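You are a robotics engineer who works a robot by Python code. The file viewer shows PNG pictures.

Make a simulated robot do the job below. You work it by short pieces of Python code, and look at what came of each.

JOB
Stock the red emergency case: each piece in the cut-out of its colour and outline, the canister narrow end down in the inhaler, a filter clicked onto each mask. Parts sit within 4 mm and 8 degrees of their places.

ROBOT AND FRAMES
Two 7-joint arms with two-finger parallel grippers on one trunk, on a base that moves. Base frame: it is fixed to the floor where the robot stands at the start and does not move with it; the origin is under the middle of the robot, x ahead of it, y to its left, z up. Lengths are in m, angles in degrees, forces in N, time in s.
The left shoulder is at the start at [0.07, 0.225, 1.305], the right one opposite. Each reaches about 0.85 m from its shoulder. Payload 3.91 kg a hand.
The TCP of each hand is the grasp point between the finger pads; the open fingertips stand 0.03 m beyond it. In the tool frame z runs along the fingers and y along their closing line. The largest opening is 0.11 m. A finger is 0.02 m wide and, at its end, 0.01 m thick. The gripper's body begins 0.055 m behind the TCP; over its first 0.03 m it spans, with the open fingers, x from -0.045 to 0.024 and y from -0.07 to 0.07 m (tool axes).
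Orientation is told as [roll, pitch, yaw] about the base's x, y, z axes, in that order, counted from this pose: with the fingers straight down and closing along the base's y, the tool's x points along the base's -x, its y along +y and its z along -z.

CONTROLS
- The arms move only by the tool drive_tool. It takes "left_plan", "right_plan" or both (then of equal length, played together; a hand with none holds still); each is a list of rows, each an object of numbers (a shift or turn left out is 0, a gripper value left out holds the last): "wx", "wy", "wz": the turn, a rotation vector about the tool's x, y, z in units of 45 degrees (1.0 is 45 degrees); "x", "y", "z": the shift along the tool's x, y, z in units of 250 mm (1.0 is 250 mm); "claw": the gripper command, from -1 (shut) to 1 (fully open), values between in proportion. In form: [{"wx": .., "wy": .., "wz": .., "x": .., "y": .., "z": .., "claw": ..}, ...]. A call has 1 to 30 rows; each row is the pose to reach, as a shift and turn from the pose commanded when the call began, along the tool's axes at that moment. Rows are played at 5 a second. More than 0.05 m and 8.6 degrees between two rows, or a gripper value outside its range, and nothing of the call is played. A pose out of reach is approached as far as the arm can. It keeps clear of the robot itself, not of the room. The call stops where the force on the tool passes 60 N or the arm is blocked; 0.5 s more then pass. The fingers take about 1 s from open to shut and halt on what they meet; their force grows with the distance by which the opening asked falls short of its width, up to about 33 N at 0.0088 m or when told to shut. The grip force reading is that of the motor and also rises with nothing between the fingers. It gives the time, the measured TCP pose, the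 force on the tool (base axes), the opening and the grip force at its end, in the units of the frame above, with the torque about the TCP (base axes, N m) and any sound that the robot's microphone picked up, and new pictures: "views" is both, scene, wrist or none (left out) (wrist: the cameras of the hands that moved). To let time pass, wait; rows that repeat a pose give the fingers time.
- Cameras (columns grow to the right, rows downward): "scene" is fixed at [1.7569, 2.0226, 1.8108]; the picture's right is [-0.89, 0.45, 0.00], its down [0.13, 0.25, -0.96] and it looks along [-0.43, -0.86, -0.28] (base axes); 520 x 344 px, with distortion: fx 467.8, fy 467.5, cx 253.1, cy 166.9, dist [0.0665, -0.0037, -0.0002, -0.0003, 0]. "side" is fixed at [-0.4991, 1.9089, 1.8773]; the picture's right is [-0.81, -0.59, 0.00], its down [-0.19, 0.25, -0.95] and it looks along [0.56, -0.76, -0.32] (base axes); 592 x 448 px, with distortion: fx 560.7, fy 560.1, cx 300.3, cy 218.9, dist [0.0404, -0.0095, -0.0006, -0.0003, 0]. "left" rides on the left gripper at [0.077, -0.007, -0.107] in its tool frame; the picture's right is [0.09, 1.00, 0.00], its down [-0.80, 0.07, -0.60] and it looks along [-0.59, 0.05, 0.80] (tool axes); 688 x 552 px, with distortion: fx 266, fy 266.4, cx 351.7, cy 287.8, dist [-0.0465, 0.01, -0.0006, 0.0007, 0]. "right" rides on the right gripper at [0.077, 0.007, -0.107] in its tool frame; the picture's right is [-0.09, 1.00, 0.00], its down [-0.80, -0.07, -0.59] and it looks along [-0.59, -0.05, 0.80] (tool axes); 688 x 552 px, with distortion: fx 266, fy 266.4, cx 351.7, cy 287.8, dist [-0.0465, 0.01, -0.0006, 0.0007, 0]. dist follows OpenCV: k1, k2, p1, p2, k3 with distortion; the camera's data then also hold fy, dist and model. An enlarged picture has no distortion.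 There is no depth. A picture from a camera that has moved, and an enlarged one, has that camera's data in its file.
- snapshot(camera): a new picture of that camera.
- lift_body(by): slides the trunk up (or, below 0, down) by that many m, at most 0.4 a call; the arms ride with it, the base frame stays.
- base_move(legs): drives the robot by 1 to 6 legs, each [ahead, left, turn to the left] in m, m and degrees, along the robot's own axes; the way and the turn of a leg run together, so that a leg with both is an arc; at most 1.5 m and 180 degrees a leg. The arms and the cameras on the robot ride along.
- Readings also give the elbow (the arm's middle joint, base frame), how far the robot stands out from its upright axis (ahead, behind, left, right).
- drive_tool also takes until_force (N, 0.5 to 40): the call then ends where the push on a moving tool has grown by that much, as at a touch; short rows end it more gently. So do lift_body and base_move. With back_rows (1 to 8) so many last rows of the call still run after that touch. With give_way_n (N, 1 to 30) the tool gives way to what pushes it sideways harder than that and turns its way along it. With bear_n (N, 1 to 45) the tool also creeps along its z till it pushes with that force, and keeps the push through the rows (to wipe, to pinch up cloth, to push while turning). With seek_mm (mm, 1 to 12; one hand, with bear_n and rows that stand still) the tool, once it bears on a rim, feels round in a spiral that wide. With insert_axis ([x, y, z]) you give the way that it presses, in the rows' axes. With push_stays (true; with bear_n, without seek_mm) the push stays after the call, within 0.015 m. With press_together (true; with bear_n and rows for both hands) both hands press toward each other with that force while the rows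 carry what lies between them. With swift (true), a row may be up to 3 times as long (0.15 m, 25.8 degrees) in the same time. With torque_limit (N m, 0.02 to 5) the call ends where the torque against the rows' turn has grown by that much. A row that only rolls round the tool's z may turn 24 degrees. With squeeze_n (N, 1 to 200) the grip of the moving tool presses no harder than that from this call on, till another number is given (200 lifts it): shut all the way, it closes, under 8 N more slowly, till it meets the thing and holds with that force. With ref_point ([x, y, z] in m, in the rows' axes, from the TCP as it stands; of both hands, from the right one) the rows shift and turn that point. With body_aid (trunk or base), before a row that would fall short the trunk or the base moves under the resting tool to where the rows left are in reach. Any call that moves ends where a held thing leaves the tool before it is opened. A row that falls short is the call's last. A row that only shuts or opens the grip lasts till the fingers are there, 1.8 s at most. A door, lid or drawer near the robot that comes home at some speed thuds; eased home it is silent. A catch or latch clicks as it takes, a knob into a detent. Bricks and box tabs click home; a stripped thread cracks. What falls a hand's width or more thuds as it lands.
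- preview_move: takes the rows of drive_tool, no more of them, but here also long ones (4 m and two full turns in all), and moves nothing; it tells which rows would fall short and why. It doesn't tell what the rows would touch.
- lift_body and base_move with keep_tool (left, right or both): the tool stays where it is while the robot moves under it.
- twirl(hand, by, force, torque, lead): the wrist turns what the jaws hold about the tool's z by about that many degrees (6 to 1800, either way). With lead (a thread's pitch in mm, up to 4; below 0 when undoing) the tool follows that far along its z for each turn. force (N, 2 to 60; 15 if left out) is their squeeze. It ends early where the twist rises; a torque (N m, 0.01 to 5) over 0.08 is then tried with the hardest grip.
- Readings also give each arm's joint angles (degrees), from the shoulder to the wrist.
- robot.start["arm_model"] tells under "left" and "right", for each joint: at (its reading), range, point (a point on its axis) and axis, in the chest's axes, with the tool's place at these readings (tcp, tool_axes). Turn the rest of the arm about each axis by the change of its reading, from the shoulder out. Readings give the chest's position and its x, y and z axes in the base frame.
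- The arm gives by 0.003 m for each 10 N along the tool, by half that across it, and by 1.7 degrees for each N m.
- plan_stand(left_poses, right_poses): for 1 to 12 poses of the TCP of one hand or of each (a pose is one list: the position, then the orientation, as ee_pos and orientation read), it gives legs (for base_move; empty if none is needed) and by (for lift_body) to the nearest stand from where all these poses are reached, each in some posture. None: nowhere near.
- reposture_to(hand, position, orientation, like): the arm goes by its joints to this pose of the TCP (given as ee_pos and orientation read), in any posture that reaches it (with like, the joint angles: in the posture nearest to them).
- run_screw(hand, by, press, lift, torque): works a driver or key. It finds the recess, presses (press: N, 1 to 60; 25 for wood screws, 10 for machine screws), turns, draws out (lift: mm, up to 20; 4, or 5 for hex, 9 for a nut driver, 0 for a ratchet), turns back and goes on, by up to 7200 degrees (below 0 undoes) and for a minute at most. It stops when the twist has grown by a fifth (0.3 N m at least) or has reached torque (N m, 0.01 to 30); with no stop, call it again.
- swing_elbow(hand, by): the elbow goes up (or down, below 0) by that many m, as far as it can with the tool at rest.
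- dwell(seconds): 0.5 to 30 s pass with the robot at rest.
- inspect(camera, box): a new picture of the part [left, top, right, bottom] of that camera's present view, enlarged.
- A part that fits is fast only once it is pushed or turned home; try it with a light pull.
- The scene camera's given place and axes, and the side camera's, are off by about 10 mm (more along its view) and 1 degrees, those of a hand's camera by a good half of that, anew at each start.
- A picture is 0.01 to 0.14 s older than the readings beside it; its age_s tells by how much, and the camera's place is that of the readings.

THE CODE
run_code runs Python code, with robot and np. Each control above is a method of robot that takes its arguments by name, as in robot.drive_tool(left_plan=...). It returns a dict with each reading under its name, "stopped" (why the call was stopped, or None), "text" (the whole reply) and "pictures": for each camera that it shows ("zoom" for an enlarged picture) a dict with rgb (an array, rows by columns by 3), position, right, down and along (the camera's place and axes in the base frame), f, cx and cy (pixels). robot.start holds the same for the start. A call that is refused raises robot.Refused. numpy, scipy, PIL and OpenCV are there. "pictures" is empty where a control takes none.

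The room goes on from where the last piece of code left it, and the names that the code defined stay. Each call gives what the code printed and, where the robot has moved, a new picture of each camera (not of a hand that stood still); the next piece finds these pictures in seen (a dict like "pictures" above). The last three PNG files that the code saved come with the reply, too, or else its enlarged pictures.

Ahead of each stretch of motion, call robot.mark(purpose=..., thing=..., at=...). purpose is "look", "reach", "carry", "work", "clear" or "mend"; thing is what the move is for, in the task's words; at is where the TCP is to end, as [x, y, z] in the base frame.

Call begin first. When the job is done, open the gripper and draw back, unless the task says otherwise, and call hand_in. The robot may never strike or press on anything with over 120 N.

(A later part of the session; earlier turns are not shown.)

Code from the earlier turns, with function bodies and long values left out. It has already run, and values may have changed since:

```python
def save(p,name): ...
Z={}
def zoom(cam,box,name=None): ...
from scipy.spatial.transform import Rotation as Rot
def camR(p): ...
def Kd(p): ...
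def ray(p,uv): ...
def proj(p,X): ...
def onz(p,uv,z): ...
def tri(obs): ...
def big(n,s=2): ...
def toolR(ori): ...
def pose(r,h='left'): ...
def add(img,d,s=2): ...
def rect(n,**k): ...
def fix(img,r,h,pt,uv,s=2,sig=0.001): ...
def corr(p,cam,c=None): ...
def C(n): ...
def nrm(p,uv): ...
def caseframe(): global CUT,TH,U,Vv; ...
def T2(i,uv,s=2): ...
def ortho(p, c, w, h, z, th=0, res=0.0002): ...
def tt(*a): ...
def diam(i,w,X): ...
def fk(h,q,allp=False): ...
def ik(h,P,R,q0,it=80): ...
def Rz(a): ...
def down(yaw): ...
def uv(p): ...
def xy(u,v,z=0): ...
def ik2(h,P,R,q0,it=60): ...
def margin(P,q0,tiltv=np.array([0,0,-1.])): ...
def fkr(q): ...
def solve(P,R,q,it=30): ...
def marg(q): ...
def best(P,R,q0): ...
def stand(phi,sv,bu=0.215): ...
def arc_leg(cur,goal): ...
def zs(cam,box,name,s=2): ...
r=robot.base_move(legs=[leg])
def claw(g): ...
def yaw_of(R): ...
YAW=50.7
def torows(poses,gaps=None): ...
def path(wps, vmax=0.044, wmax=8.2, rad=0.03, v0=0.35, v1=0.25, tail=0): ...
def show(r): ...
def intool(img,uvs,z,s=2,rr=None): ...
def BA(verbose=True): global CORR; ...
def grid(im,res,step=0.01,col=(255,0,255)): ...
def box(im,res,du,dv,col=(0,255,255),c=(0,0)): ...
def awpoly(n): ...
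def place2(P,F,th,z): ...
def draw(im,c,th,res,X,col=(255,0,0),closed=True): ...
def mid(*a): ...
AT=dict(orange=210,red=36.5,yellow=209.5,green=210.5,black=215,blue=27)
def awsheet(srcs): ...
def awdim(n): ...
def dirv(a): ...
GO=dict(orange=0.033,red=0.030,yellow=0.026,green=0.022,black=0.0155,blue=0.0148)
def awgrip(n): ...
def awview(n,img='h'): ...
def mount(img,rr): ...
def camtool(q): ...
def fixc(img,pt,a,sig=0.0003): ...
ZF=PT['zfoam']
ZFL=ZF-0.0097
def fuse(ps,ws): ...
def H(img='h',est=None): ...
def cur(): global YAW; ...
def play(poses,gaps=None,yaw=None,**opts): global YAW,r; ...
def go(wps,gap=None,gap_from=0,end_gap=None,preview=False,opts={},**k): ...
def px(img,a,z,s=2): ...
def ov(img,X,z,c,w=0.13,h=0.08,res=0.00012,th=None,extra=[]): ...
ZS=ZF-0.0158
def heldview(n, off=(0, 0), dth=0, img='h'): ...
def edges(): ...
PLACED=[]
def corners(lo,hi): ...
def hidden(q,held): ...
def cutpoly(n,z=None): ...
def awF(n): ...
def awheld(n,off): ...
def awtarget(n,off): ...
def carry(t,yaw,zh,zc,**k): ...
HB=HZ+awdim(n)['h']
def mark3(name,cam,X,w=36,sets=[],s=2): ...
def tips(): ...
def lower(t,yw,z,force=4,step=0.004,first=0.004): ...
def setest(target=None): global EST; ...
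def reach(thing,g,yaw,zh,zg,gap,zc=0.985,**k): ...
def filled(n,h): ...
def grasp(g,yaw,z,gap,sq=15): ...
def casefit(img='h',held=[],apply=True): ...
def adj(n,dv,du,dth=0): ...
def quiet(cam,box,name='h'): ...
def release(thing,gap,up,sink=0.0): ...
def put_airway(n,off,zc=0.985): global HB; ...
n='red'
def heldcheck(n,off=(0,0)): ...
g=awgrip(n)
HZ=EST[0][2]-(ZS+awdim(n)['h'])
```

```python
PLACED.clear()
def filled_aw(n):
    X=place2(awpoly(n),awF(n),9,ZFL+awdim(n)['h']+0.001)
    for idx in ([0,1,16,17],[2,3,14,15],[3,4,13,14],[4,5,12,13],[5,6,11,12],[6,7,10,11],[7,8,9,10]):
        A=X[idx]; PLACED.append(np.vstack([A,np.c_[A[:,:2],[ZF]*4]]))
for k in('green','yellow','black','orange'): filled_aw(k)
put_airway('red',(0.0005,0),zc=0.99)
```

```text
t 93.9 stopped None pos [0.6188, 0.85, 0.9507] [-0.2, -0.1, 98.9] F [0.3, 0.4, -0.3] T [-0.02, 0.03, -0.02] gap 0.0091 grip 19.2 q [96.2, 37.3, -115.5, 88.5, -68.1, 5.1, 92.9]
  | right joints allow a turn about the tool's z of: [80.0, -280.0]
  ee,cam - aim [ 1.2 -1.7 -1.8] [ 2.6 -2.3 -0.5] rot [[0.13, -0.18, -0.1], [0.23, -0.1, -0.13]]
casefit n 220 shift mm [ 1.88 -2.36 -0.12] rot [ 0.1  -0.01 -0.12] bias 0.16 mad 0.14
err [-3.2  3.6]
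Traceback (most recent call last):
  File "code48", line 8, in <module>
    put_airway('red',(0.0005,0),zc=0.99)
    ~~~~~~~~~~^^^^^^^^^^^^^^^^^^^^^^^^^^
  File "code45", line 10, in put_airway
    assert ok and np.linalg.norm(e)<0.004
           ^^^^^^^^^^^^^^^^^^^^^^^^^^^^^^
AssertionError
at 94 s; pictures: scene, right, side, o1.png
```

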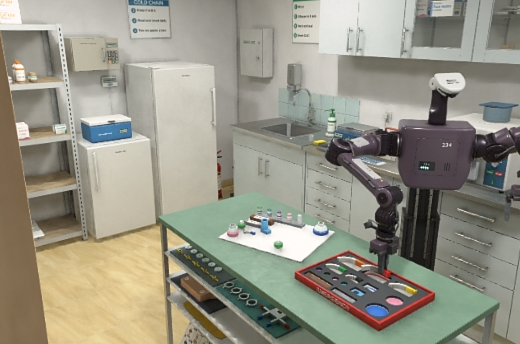

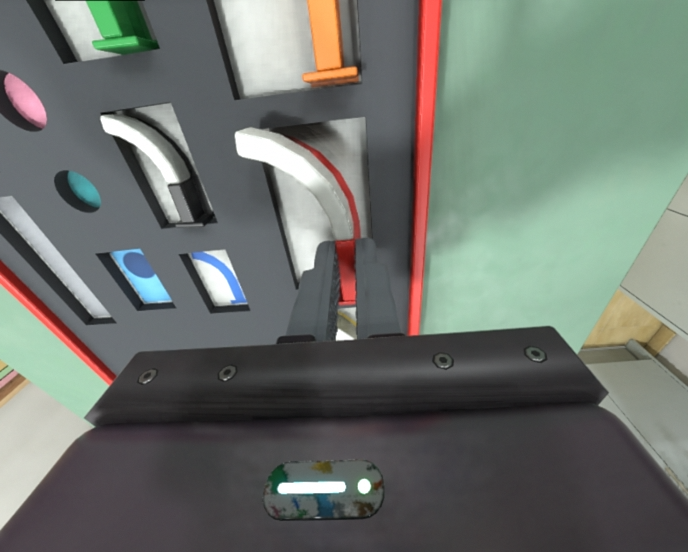

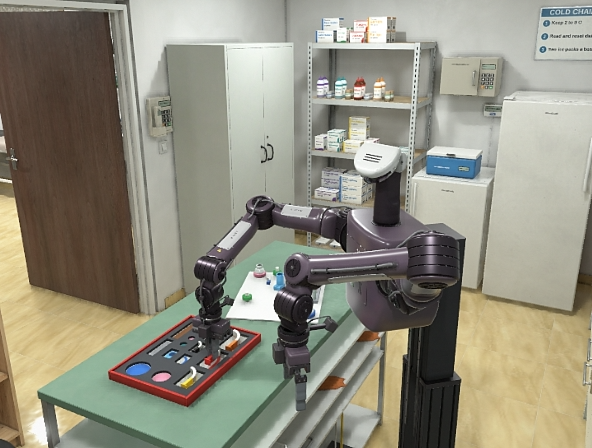

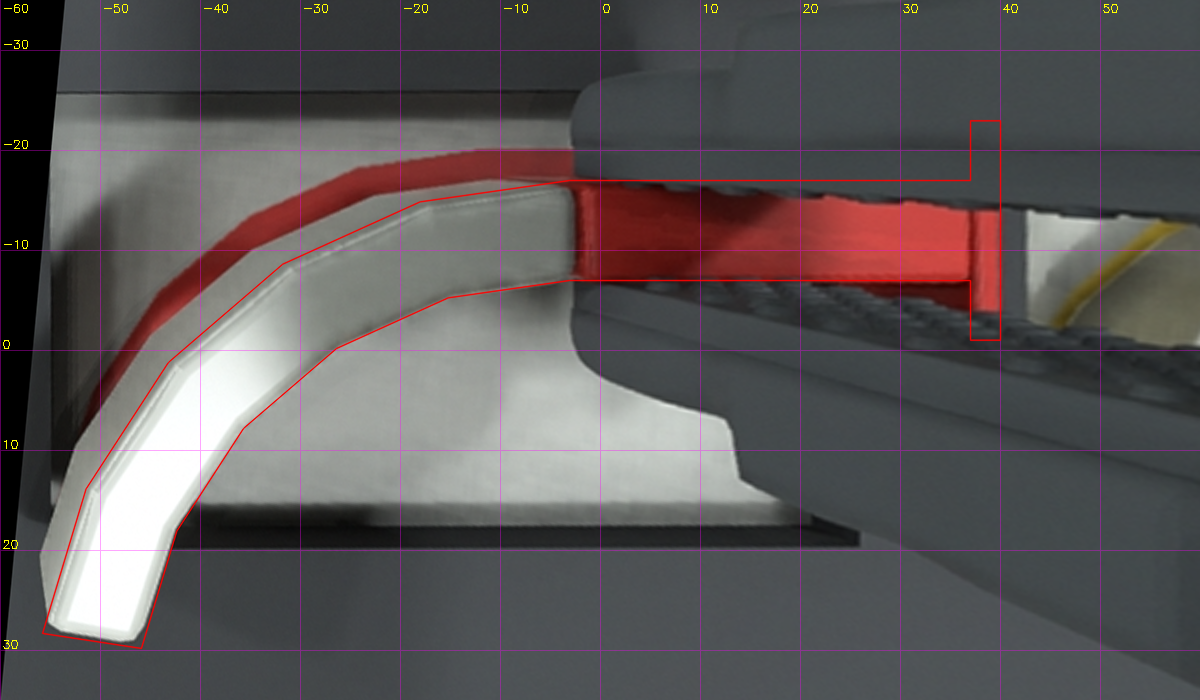

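```python
def nudge(t,yw,z,k=3):
    p,R,y=cur(); e=np.array([t[0],t[1],z])
    return play([(p+(e-p)*f,down(y+(yw-y)*f)) for f in ([0.35,0.8,1] if k==3 else [0.2,0.55,0.85,1])],None,yw)
def lower(t,yw,z,force=4,step=0.004,first=0.003,gain=1.0):
    p,R,y=cur(); k=max(2,int(np.ceil((p[2]-first-z)/step))); a=p+(np.array([t[0],t[1],0])-p)*gain
    zs_=[p[2]-first*0.4,p[2]-first]+list(np.linspace(p[2]-first,z+0.0012,k+1)[1:])+[z]
    return play([(np.array([a[0],a[1],b]),down(yw)) for b in zs_],None,yw,until_force=force)
def fit(held):
    quiet('right',[110,10,600,350]); return casefit(held=held)
off=(0.0005,0); t,yw=awtarget(n,off)
nudge(t,yw,ZF+0.003+HB)
ok=fit([awheld(n,off)]); e=(t-EST[0])[:2]; print('err',(e*1e3).round(1),'over foam',round((EST[0][2]-HB-ZF)*1e3,1))
assert ok and np.linalg.norm(e)<0.002
lower(t,yw,max(ZFL+HB,ZF+0.0326)+0.0003,first=0.002,gain=0.7)
fit([awheld(n,off)]); print('err',((t-EST[0])[:2]*1e3).round(1),'bottom over floor',round((EST[0][2]-HB-ZFL)*1e3,1))
mark3('h','scene',CUT[n]['c'],w=54)
```

```text
t 95.0 stopped None pos [0.6159, 0.8549, 0.9476] [0.2, 0.4, 98.9] F [-0.6, 0.7, -0.2] T [0.0, -0.02, -0.02] gap 0.0091 grip 19.3 q [95.4, 35.9, -115.4, 87.0, -68.2, 5.6, 92.9]
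  | right joints allow a turn about the tool's z of: [80.0, -280.0]
  ee,cam - aim [-1.7  3.2  0.1] [-0.7  1.6 -0.4] rot [[-0.43, 0.14, -0.1], [-0.5, 0.19, -0.07]]
casefit n 190 shift mm [ 0.97 -0.42  0.24] rot [ 0.03 -0.01 -0.13] bias 0.17 mad 0.17
err [-0.3 -1. ] over foam 3.1
t 96.5 stopped None pos [0.6151, 0.8548, 0.9341] [-0.1, 0.0, 99.4] F [-0.1, -0.9, -1.2] T [-0.01, -0.02, 0.02] gap 0.0091 grip 19.7 q [94.1, 35.7, -115.7, 86.7, -66.8, 4.4, 92.4]
  | right joints allow a turn about the tool's z of: [90.0, -280.0]
  ee,cam - aim [-2.6  2.8 -1. ] [-2.1  0.6  1.2] rot [[0.02, -0.1, 0.4], [-0.04, -0.05, 0.44]]
casefit n 168 shift mm [ 0.5  -0.14  0.76] rot [ 0.02 -0.1   0.  ] bias 0.13 mad 0.12
err [ 0.9 -1.1] bottom over floor 1.3
at 97 s; pictures: scene, right, side, h.png
```

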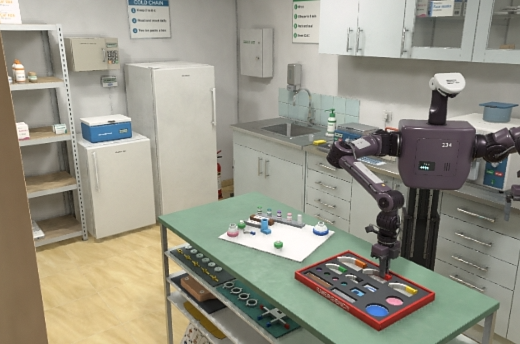

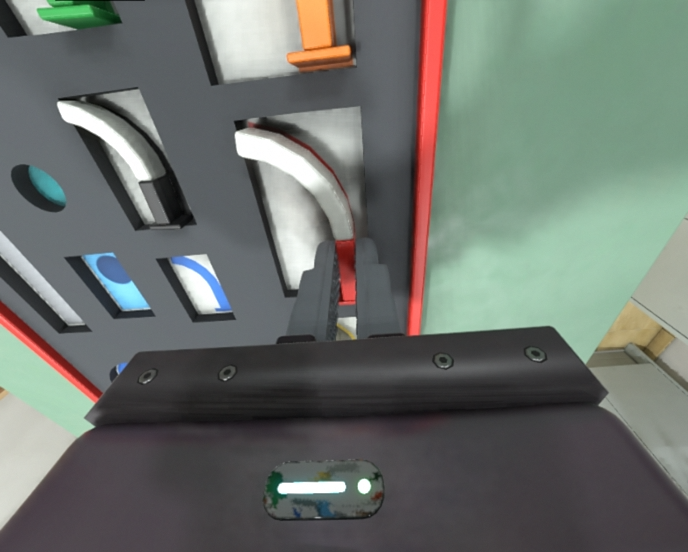

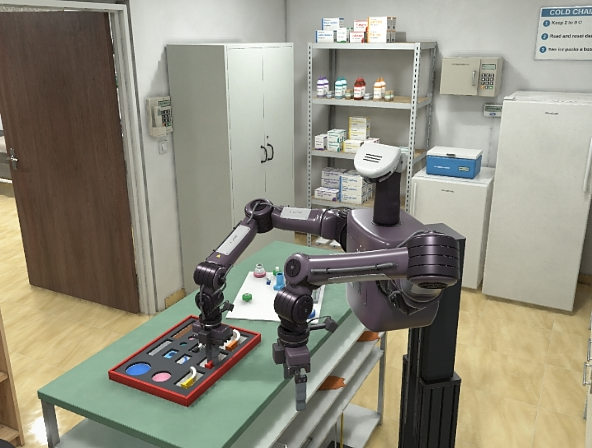

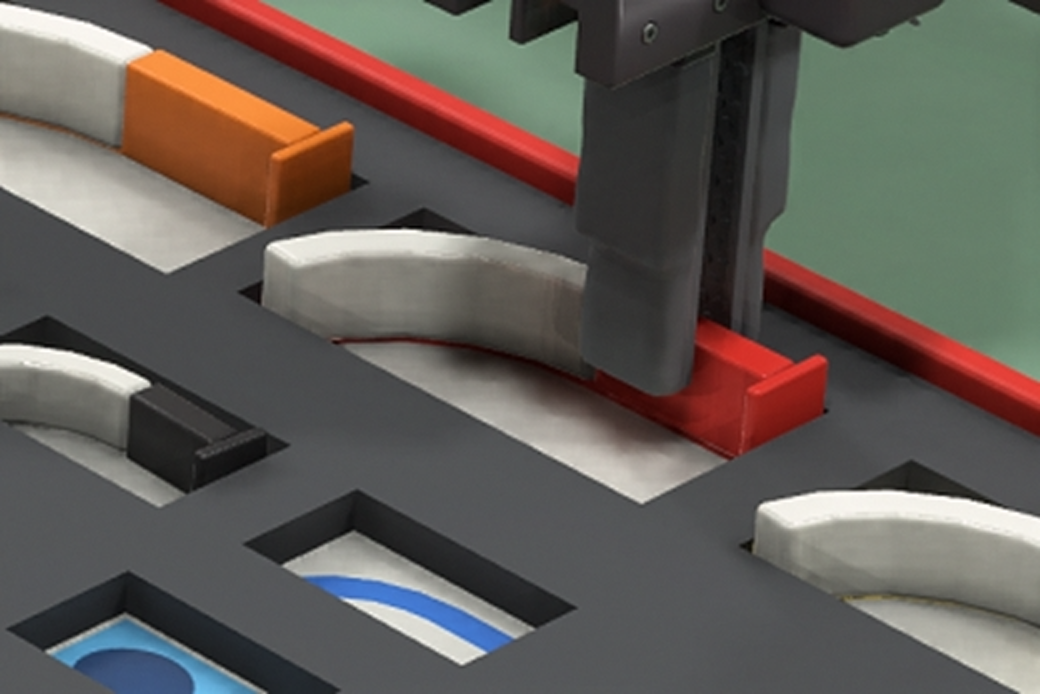

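```python
release('red airway',0.02,0.035,sink=0.0007); filled_aw('red')
mark3('s','scene',CUT['red']['c'],w=50)
n='blue'; g=awgrip(n)
reach('blue airway',g,AT[n]-270,0.95,ZS+0.039,0.02,zc=0.992)
quiet('right',[250,130,450,330]); save(awview(n),'o1.png')
```

```text
t 98.7 stopped None pos [0.6142, 0.8561, 0.969] [-0.1, 0.1, 99.4] F [0.7, 0.2, 0.6] T [-0.03, 0.0, 0.01] gap 0.0204 grip 0.0 q [98.9, 36.6, -115.5, 89.4, -69.8, 7.1, 93.7]
  | right joints allow a turn about the tool's z of: [80.0, -280.0]
  ee,cam - aim [-2.6  3.3 -1.3] [-1.7  0.7 -1.3] rot [[-0.09, 0.03, 0.13], [-0.04, -0.03, 0.1]]
t 103.2 stopped None pos [0.8681, 0.2741, 0.9462] [0.2, -0.2, 117.1] F [-1.5, 0.0, 0.5] T [0.0, -0.04, -0.01] gap 0.0204 grip 0.1 q [77.3, 90.1, -105.4, 43.0, -70.0, 20.3, -20.0]
  | right joints allow a turn about the tool's z of: [190.0, -150.0]
  ee,cam - aim [-0.8 -0.8 -2.3] [ 0.1 -3.2 -0.4] rot [[0.09, 0.27, 0.1], [0.13, 0.22, 0.11]]
at 103 s; pictures: scene, right, side, s.png, o1.png
```

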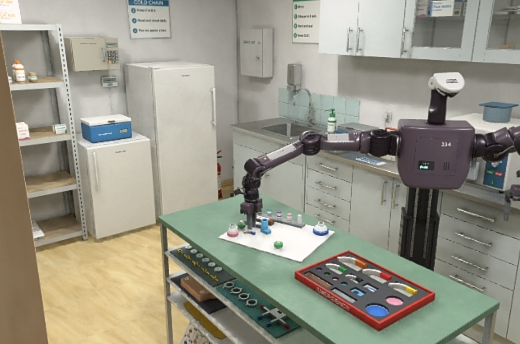

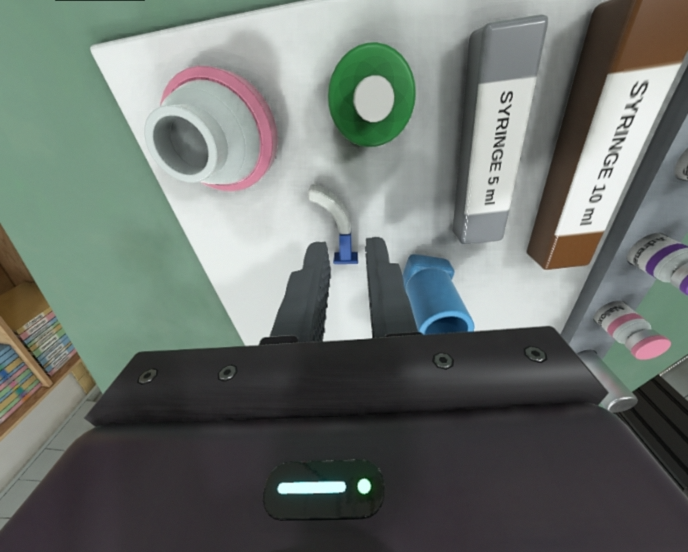

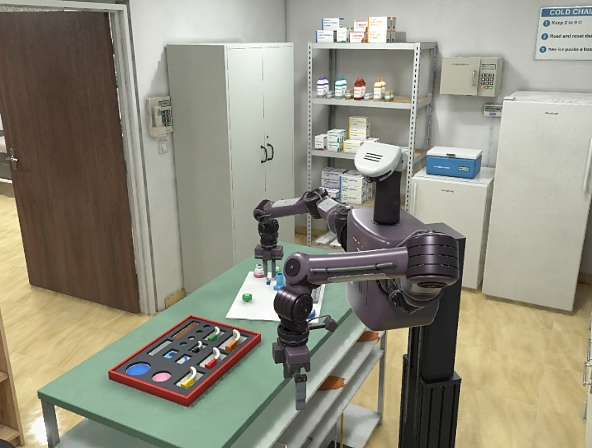

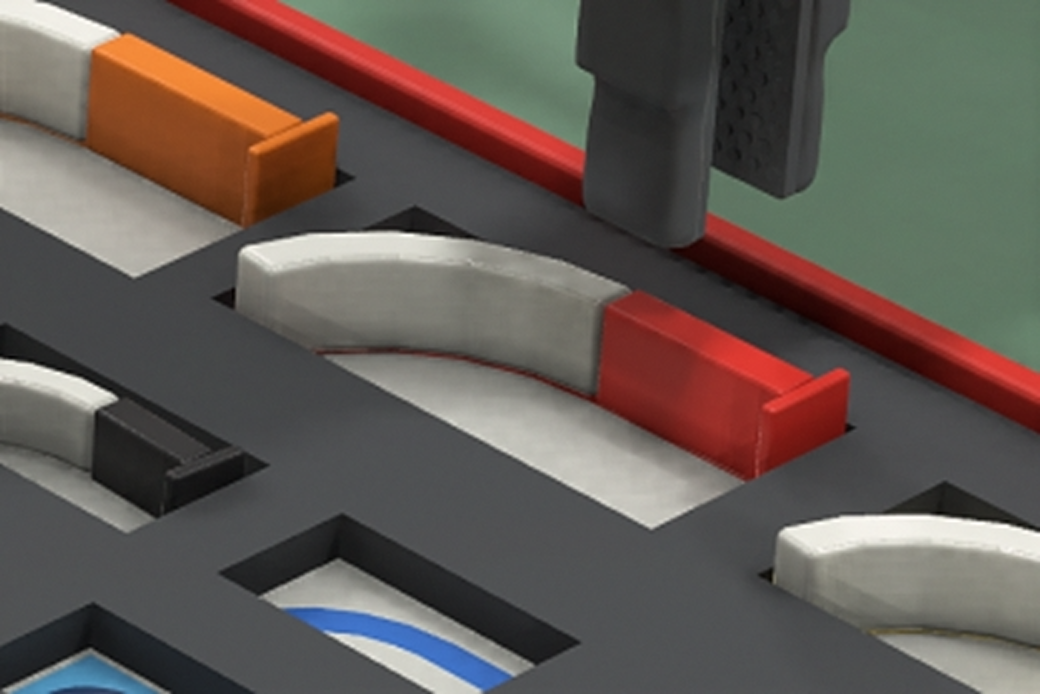

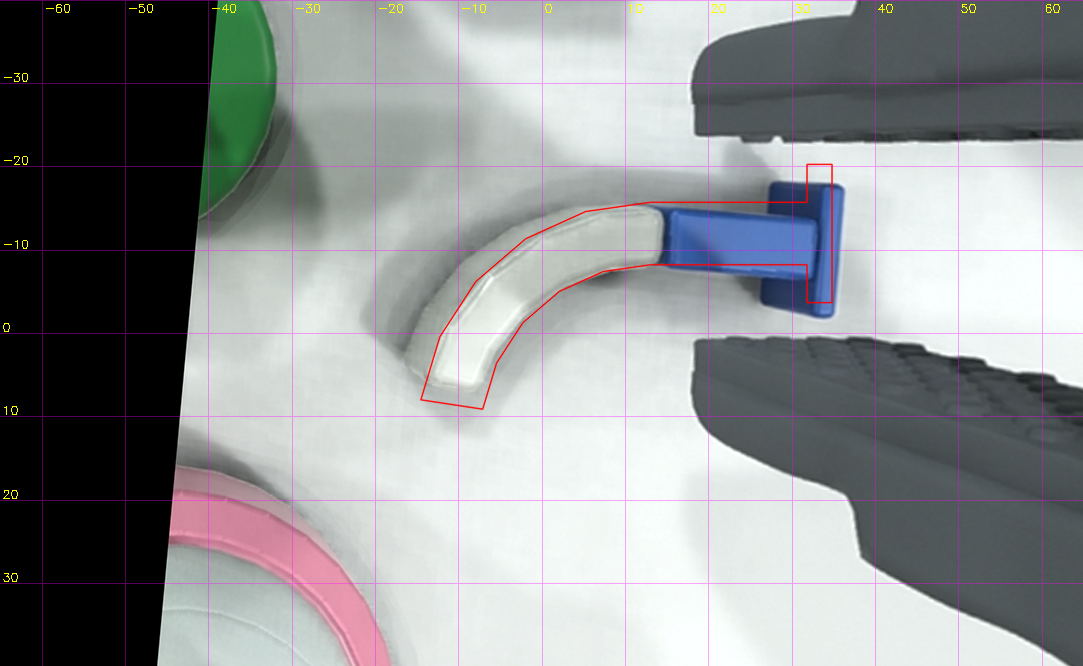

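```python
quiet('right',[400,0,688,300],'bx'); Z['bx_est']=EST
adj(n,0.9,2.0,-4.3)
g=awgrip(n); grasp(g,AT[n]-270,ZS+0.0386,0.02)
HZ=EST[0][2]-(ZS+awdim(n)['h']); print(HZ); save(heldcheck(n),'o1.png')
```

```text
t 105.8 stopped None pos [0.8661, 0.2771, 0.9237] [-0.2, -0.1, 112.6] F [0.4, 0.4, 1.2] T [0.01, -0.01, -0.02] gap 0.0069 grip 21.2 q [72.9, 88.7, -107.7, 44.2, -63.5, 24.0, -10.7]
  | right_mean force: [-0.05, 0.05, 0.03] / right joints allow a turn about the tool's z of: [180.0, -160.0]
  ee,cam - aim [-3.2  0.9 -0.3] [-1.  -0.9  0.4] rot [[0.17, -0.15, -0.1], [0.17, -0.1, -0.14]]
0.02493951231697389
at 106 s; pictures: scene, right, side, o1.png
```

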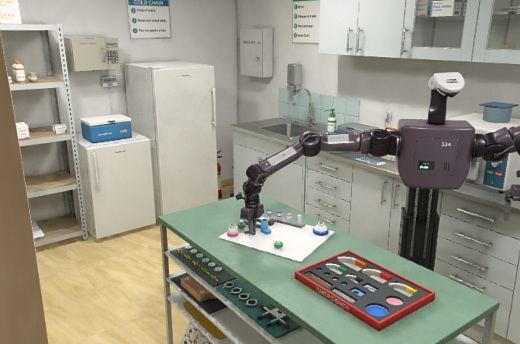

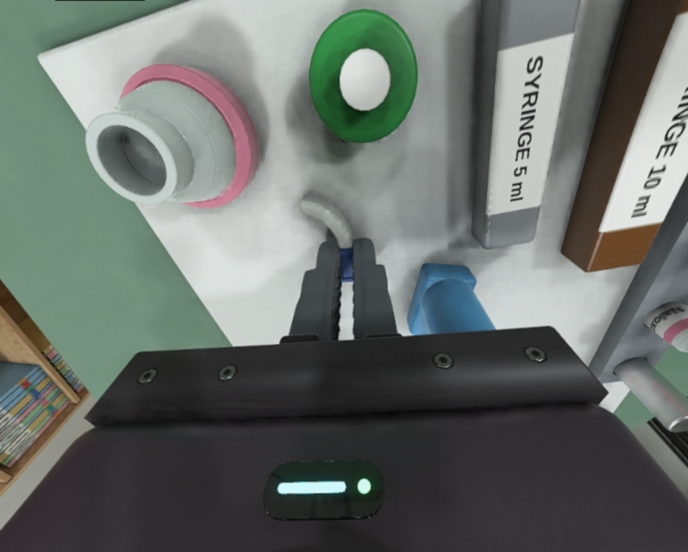

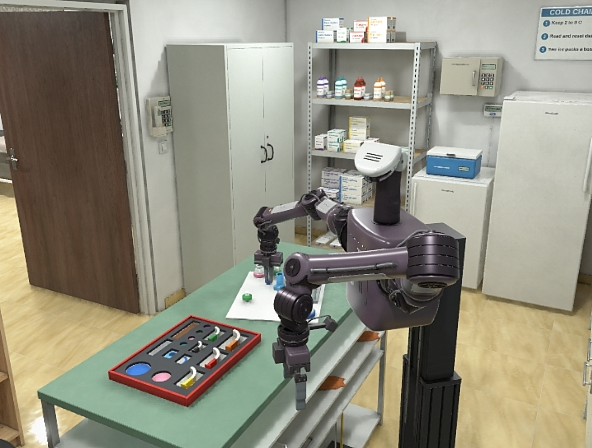

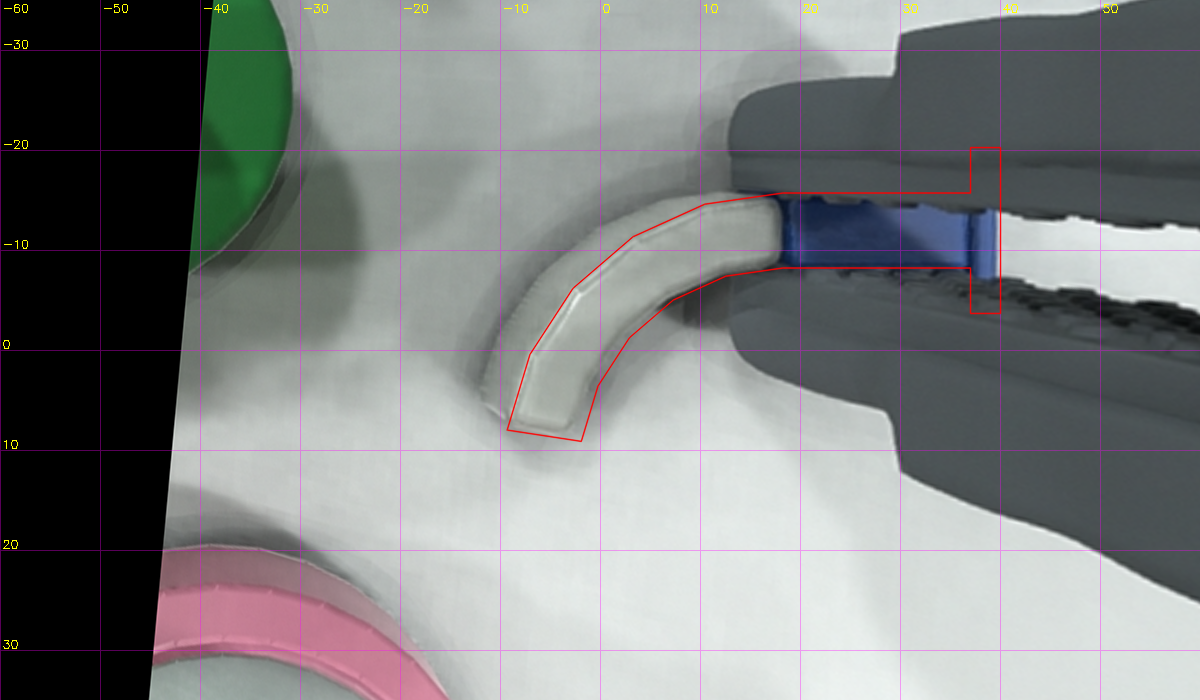

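```python
CMDR=fuse([(EST[0],down(AT[n]-270)),EST],[0.6,0.4])[1]
def torows(poses,gaps=None):
    p=EST[0]; R=CMDR; rows=[]; prev=np.zeros(3)
    for i,(P,Rt) in enumerate(poses):
        d=R.T@(P-p)/0.25; w=Rot.from_matrix(R.T@Rt).as_rotvec(); nn=np.linalg.norm(w)
        if nn>1e-6:
            w2=w*(1-2*np.pi/nn)
            if np.linalg.norm(w2-prev)<np.linalg.norm(w-prev): w=w2
        prev=w; w=np.degrees(w)/45
        row=dict(x=float(d[0]),y=float(d[1]),z=float(d[2]),wx=float(w[0]),wy=float(w[1]),wz=float(w[2]))
        if gaps is not None and gaps[i] is not None: row['claw']=claw(gaps[i])
        rows.append(row)
    return rows
def play(poses,gaps=None,yaw=None,**opts):
    global r,YAW,CMDR
    rows=torows(poses,gaps); assert len(rows)<=30,len(rows)
    pv=robot.preview_move(right_plan=rows)
    if 'every row is in reach' not in pv['text']: raise RuntimeError(pv['text'])
    r=robot.drive_tool(right_plan=rows,**opts); show(r)
    if r['stopped'] is None and yaw is not None: YAW=yaw
    setest(poses[-1] if r['stopped'] is None else None)
    CMDR=fuse([poses[-1],EST],[0.7,0.3] if r['stopped'] is None else [0.3,0.7])[1]
    if np.linalg.norm(Rot.from_matrix(CMDR@EST[1].T).as_rotvec())>0.012: CMDR=EST[1]
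    return r
def release(thing,gap,up,sink=0.0):
    p,R,y=cur(); R=CMDR; p=p-[0,0,sink]; e=p+[0,0,up]
    robot.mark(purpose='clear',thing=thing,at=[float(a) for a in e])
    poses=([(p,R)] if sink>0 else [])+[(p,R),(p,R)]+[(p+np.array([0,0,up*a]),R) for a in(0.12,0.4,0.75,1)]
    gaps=([None] if sink>0 else [])+[gap]*6
    return play(poses,gaps,y,squeeze_n=200)
def seat(t,yw,ze,held,c,hb):
    ok=fit([held()]); e=(t-EST[0])[:2]; print('err',(e*1e3).round(1),'over foam',round((EST[0][2]-hb-ZF)*1e3,1))
    assert ok and np.linalg.norm(e)<0.006
    if np.linalg.norm(e)>0.002:
        p=EST[0]; nudge(p+(t-p)*0.85,yw,min(p[2]-0.001,ZF+0.003+hb))
        ok=fit([held()]); e=(t-EST[0])[:2]; print('err',(e*1e3).round(1)); assert ok and np.linalg.norm(e)<0.002
    lower(t,yw,ze+0.0003,first=min(0.003,max(0.001,EST[0][2]-hb-ZF-0.001)),gain=0.8)
    fit([held()]); print('err',((t-EST[0])[:2]*1e3).round(1),'bottom over floor',round((EST[0][2]-hb-ZFL)*1e3,1),'tips over foam',round((EST[0][2]-0.03-ZF)*1e3,1))
    mark3('h','scene',c,w=54)
off=(0.0002,0); t,yw=awtarget(n,off); HB=HZ+awdim(n)['h']; ze=max(ZFL+HB,ZF+0.0326)
robot.mark(purpose='carry',thing='blue airway',at=[float(t[0]),float(t[1]),float(ze)])
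carry(t,yw,ZF+0.007+HB,0.985,v0=0.3,v1=0.22)
assert r['right_finger_gap']>0.005
save(heldcheck(n,off),'o1.png')
seat(t,yw,ze,lambda:awheld(n,off),CUT[n]['c'],HB)
```

```text
t 111.0 stopped None pos [0.7054, 0.8994, 0.9458] [-0.1, 0.1, 99.3] F [0.6, -0.4, -0.5] T [0.03, 0.02, 0.0] gap 0.0069 grip 22.0 q [90.2, 25.9, -112.5, 55.5, -71.2, 12.4, 73.1]
  | right joints allow a turn about the tool's z of: [110.0, -260.0]
  ee,cam - aim [ 1.8  2.1 -1.1] [ 2.9  0.4 -1.1] rot [[-0.08, -0.11, 0.3], [-0.14, -0.14, 0.25]]
casefit n 281 shift mm [ 2.2  -1.34 -0.05] rot [-0.08 -0.03 -0.05] bias 0.15 mad 0.19
err [-3.7  0.7] over foam 6.3
t 112.1 stopped None pos [0.7022, 0.8997, 0.9441] [0.0, 0.2, 98.7] F [-0.2, -0.7, -1.2] T [-0.03, 0.01, 0.02] gap 0.0069 grip 21.7 q [89.9, 25.8, -112.2, 55.8, -71.2, 12.0, 74.0]
  | right joints allow a turn about the tool's z of: [110.0, -260.0]
  ee,cam - aim [-2.   2.5  1.2] [-1.5  0.9  1.6] rot [[-0.2, -0.03, -0.3], [-0.11, -0.05, -0.41]]
casefit n 269 shift mm [ 0.78 -0.84 -0.1 ] rot [-0.08 -0.07 -0.18] bias 0.14 mad 0.15
err [-0.3 -0. ]
t 113.3 stopped None pos [0.702, 0.8991, 0.934] [0.0, 0.2, 98.7] F [0.6, -0.5, 0.2] T [0.01, -0.01, 0.03] gap 0.0069 grip 21.6 q [88.9, 25.5, -112.3, 55.3, -70.4, 11.7, 74.0]
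  | right joints allow a turn about the tool's z of: [110.0, -260.0]
  ee,cam - aim [-1.7  1.8 -0.1] [-1.5 -0.2  0.6] rot [[-0.2, -0.03, -0.3], [-0.28, -0.02, -0.36]]
casefit n 237 shift mm [ 0.25 -0.82  0.46] rot [-0.01 -0.1  -0.14] bias 0.16 mad 0.12
err [0.7 0.5] bottom over floor 4.6 tips over foam 3.6
at 113 s; pictures: scene, right, side, o1.png, h.png
```

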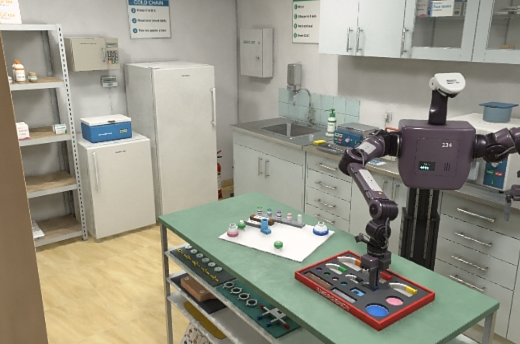

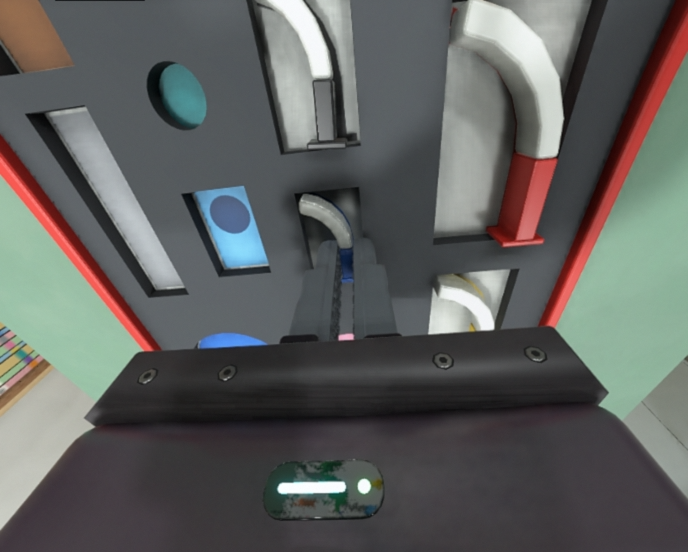

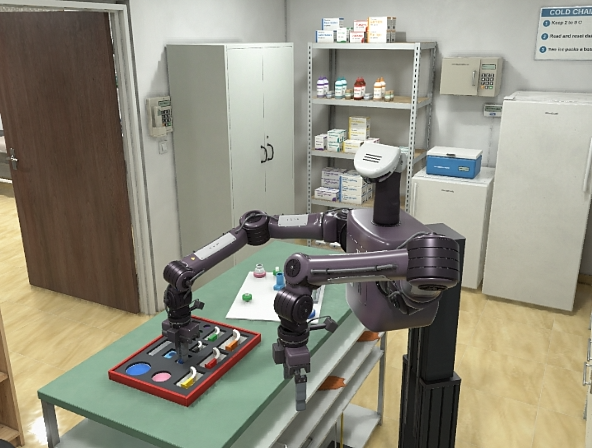

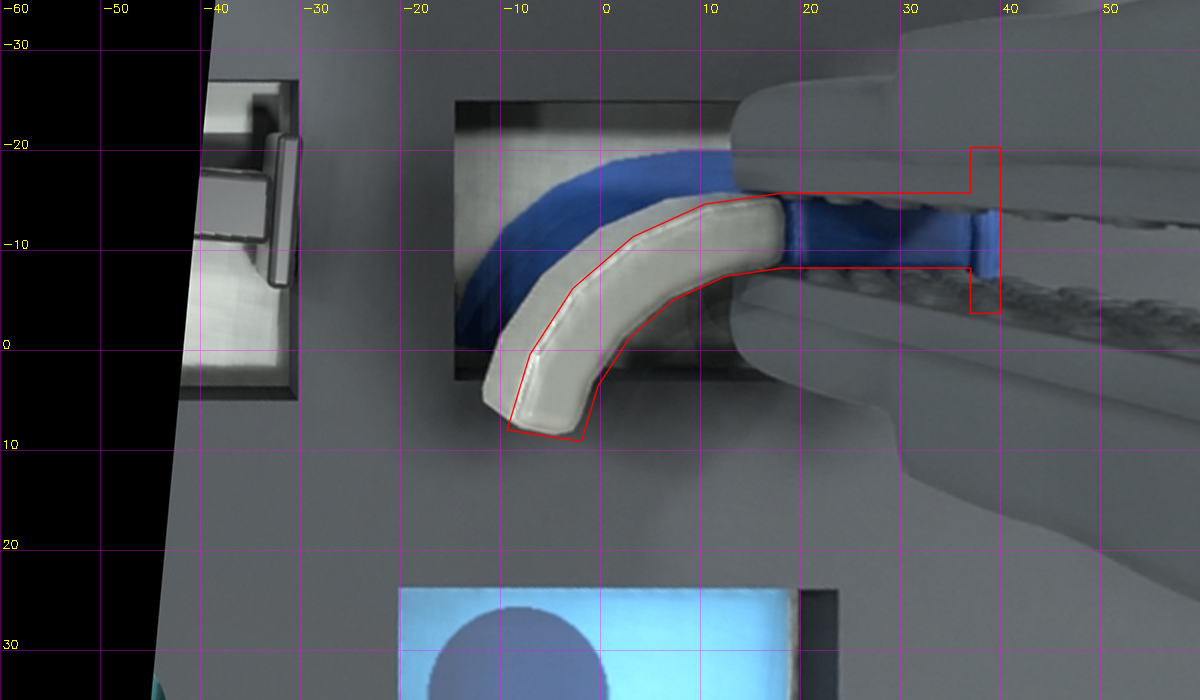

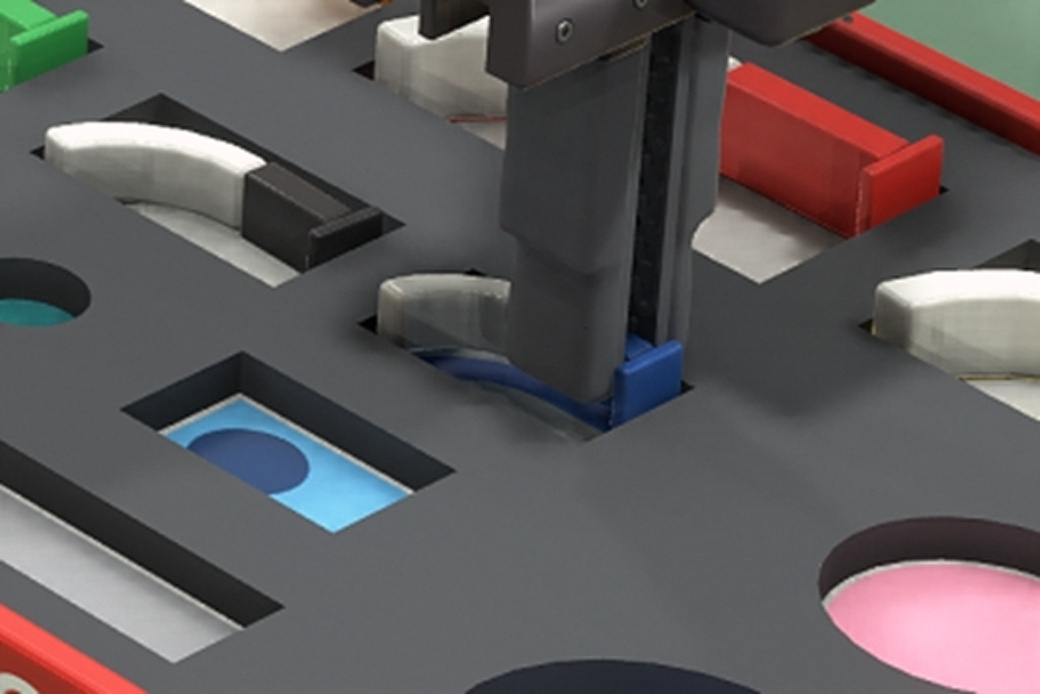

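```python
release('blue airway',0.016,0.035,sink=0.0008); filled_aw('blue')
mark3('s','scene',CUT['blue']['c'],w=50)
def T3(*a): return tri([T2(i,b) for i,b in a])[0]
bc=np.array([T3(('p1',(745,326)),('p3',(711,238))),T3(('p1',(833,328)),('p3',(745,215))),T3(('p1',(788,178)),('p3',(450,168))),T3(('p1',(871,180)),('p3',(488,148)))])
BOX={'brown':dict(c=bc.mean(0),th=29.5,du=0.0295,dv=0.1245,h=0.0242)}
gc=np.array([T3(('p1',(638,184)),('p3',(381,224))),T3(('p1',(710,186)),('p3',(416,206)))]).mean(0)
BOX['grey']=dict(c=gc+dirv(120)*0.0495,th=30,du=0.0255,dv=0.0998,h=0.0202); print(BOX,ZS)
def boxpoly(b,z=None):
    return place2(np.array([(a*b['du']/2,c*b['dv']/2) for a,c in((1,1),(1,-1),(-1,-1),(-1,1))]),b['c'],b['th'],z if z else ZS+b['h'])
def boxview(b,w=0.15):
    return ov('h',[boxpoly(b)],ZS+b['h'],b['c'],w=w,h=0.07,res=0.00011,th=b['th'])
b=BOX['brown']
reach('brown syringe box',b['c'],b['th']-270,0.962,ZS+0.044,0.042,zc=0.995)
quiet('right',[220,60,480,350]); save(boxview(b),'o1.png')
```

```text
t 115.4 stopped None pos [0.7028, 0.9007, 0.9673] [0.0, 0.2, 98.7] F [0.1, 0.3, 0.1] T [-0.04, 0.02, 0.04] gap 0.0159 grip 0.0 q [92.1, 26.7, -110.9, 57.3, -74.0, 12.0, 74.0]
  | right joints allow a turn about the tool's z of: [100.0, -260.0]
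  ee,cam - aim [-0.1  3.9 -1.6] [ 0.9  1.6 -1.1] rot [[-0.15, -0.03, -0.24], [-0.18, 0.03, -0.24]]
{'brown': {'c': array([0.7646, 0.1786, 0.9107]), 'th': 29.5, 'du': 0.0295, 'dv': 0.1245, 'h': 0.0242}, 'grey': {'c': array([0.817 , 0.1971, 0.907 ]), 'th': 30, 'du': 0.0255, 'dv': 0.0998, 'h': 0.0202}} 0.8868674451532171
t 120.4 stopped None pos [0.7626, 0.1805, 0.9579] [0.0, -0.1, 119.2] F [-0.1, 1.1, 0.3] T [-0.03, 0.0, -0.02] gap 0.0419 grip 0.1 q [61.2, 114.7, -101.3, 69.7, -57.3, 23.6, -17.9]
  | right joints allow a turn about the tool's z of: [210.0, -230.0]
  ee,cam - aim [-2.   1.9 -2.6] [-1.9  1.1 -1.4] rot [[0.09, 0.05, -0.3], [0.2, 0.02, -0.36]]
at 120 s; pictures: scene, right, side, s.png, o1.png
```

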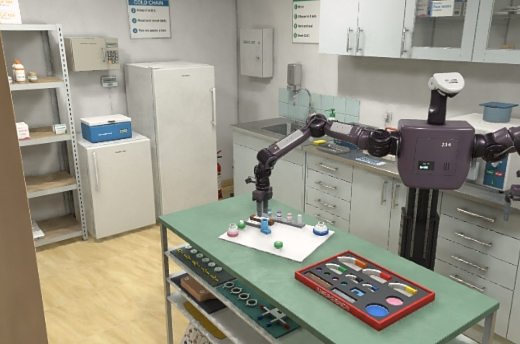

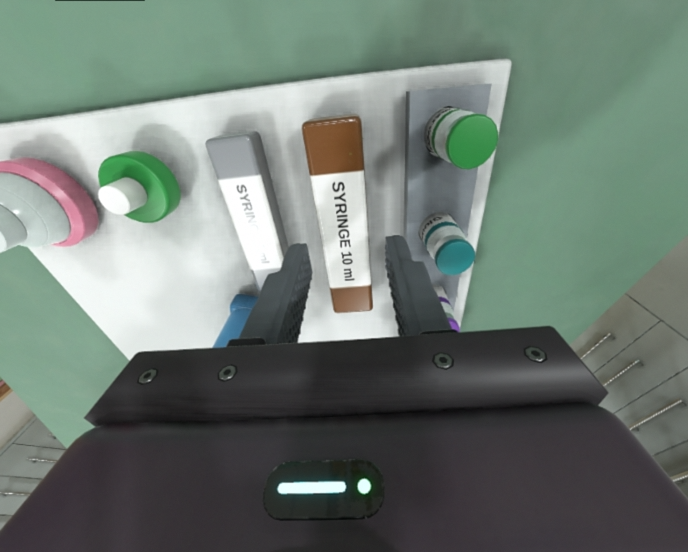

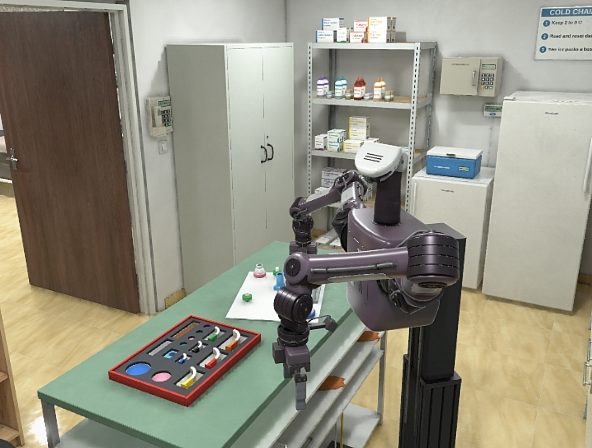

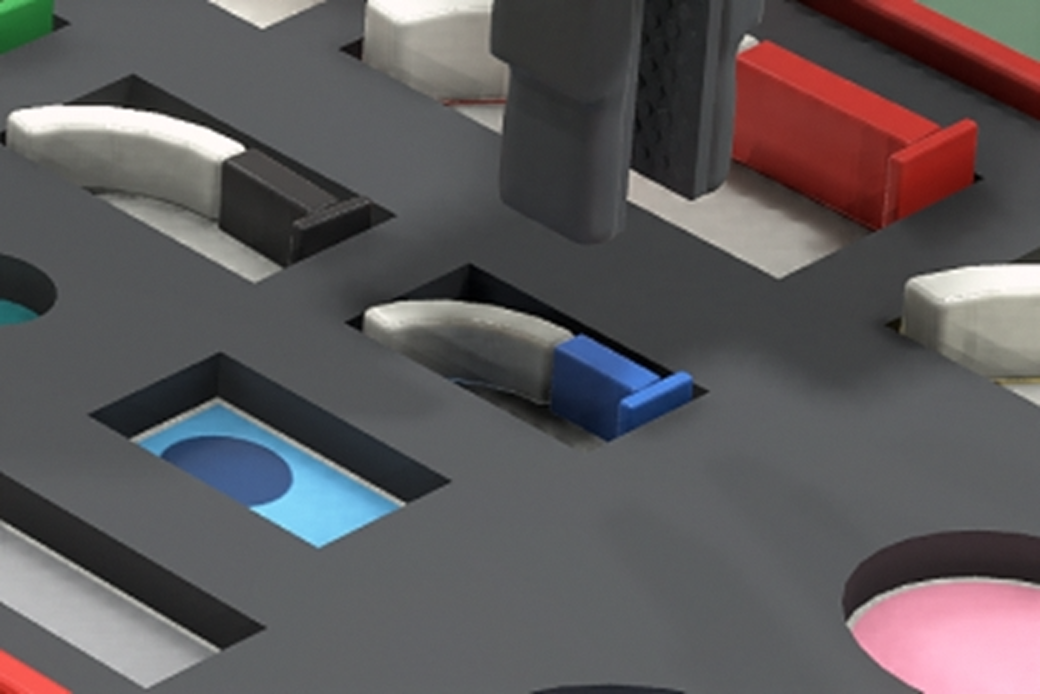

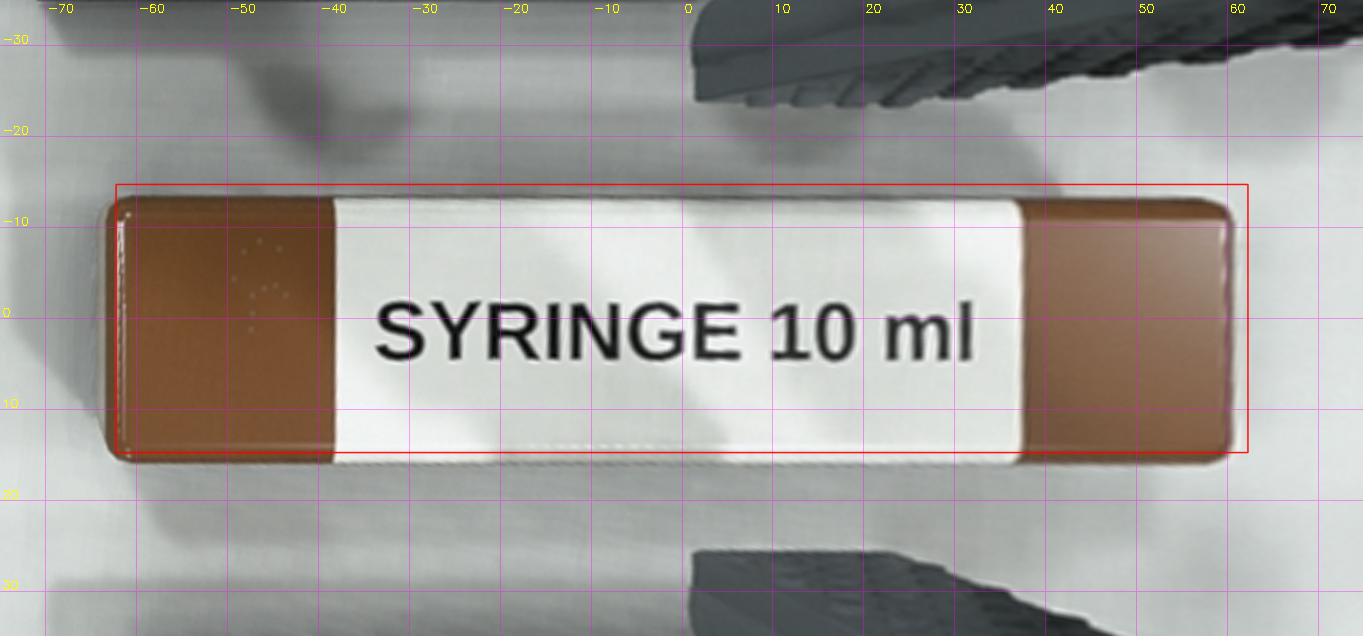

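```python
def adjb(b,dv,du,dth=0):
    b['c']=b['c']+dv*1e-3*dirv(b['th']+90)+du*1e-3*dirv(b['th']); b['th']+=dth
adjb(b,-0.4,1.3,-0.1)
grasp(b['c'],b['th']-270,ZS+0.044,0.042)
HB=EST[0][2]-ZS
def heldbox(b,off=(0,0),dth=0):
    p,R,y=cur(); c=p+R@np.array([off[0],off[1],HB-b['h']]); return dict(b,c=c,th=y-90+dth)
def heldboxview(b,off=(0,0),dth=0):
    quiet('right',[220,80,480,350]); q=heldbox(b,off,dth); z=q['c'][2]
    return ov('h',[boxpoly(q,z)],z,q['c'],w=0.15,h=0.06,res=0.00011,th=q['th'])
print(HB); save(heldboxview(b),'o1.png')
```

```text
t 123.2 stopped None pos [0.7666, 0.1807, 0.9254] [0.1, -0.1, 119.3] F [-0.5, 0.5, 0.2] T [0.04, 0.0, 0.0] gap 0.0293 grip 15.8 q [62.7, 110.7, -107.9, 66.5, -51.8, 24.9, -15.7]
  | right_mean force: [0.05, 0.04, 0.0] / right joints allow a turn about the tool's z of: [210.0, -230.0]
  ee,cam - aim [ 0.7  1.8 -4. ] [ 1.5 -0.5 -2.2] rot [[0.04, 0.14, -0.1], [-0.04, 0.12, -0.14]]
0.04220115206634423
at 123 s; pictures: scene, right, side, o1.png
```

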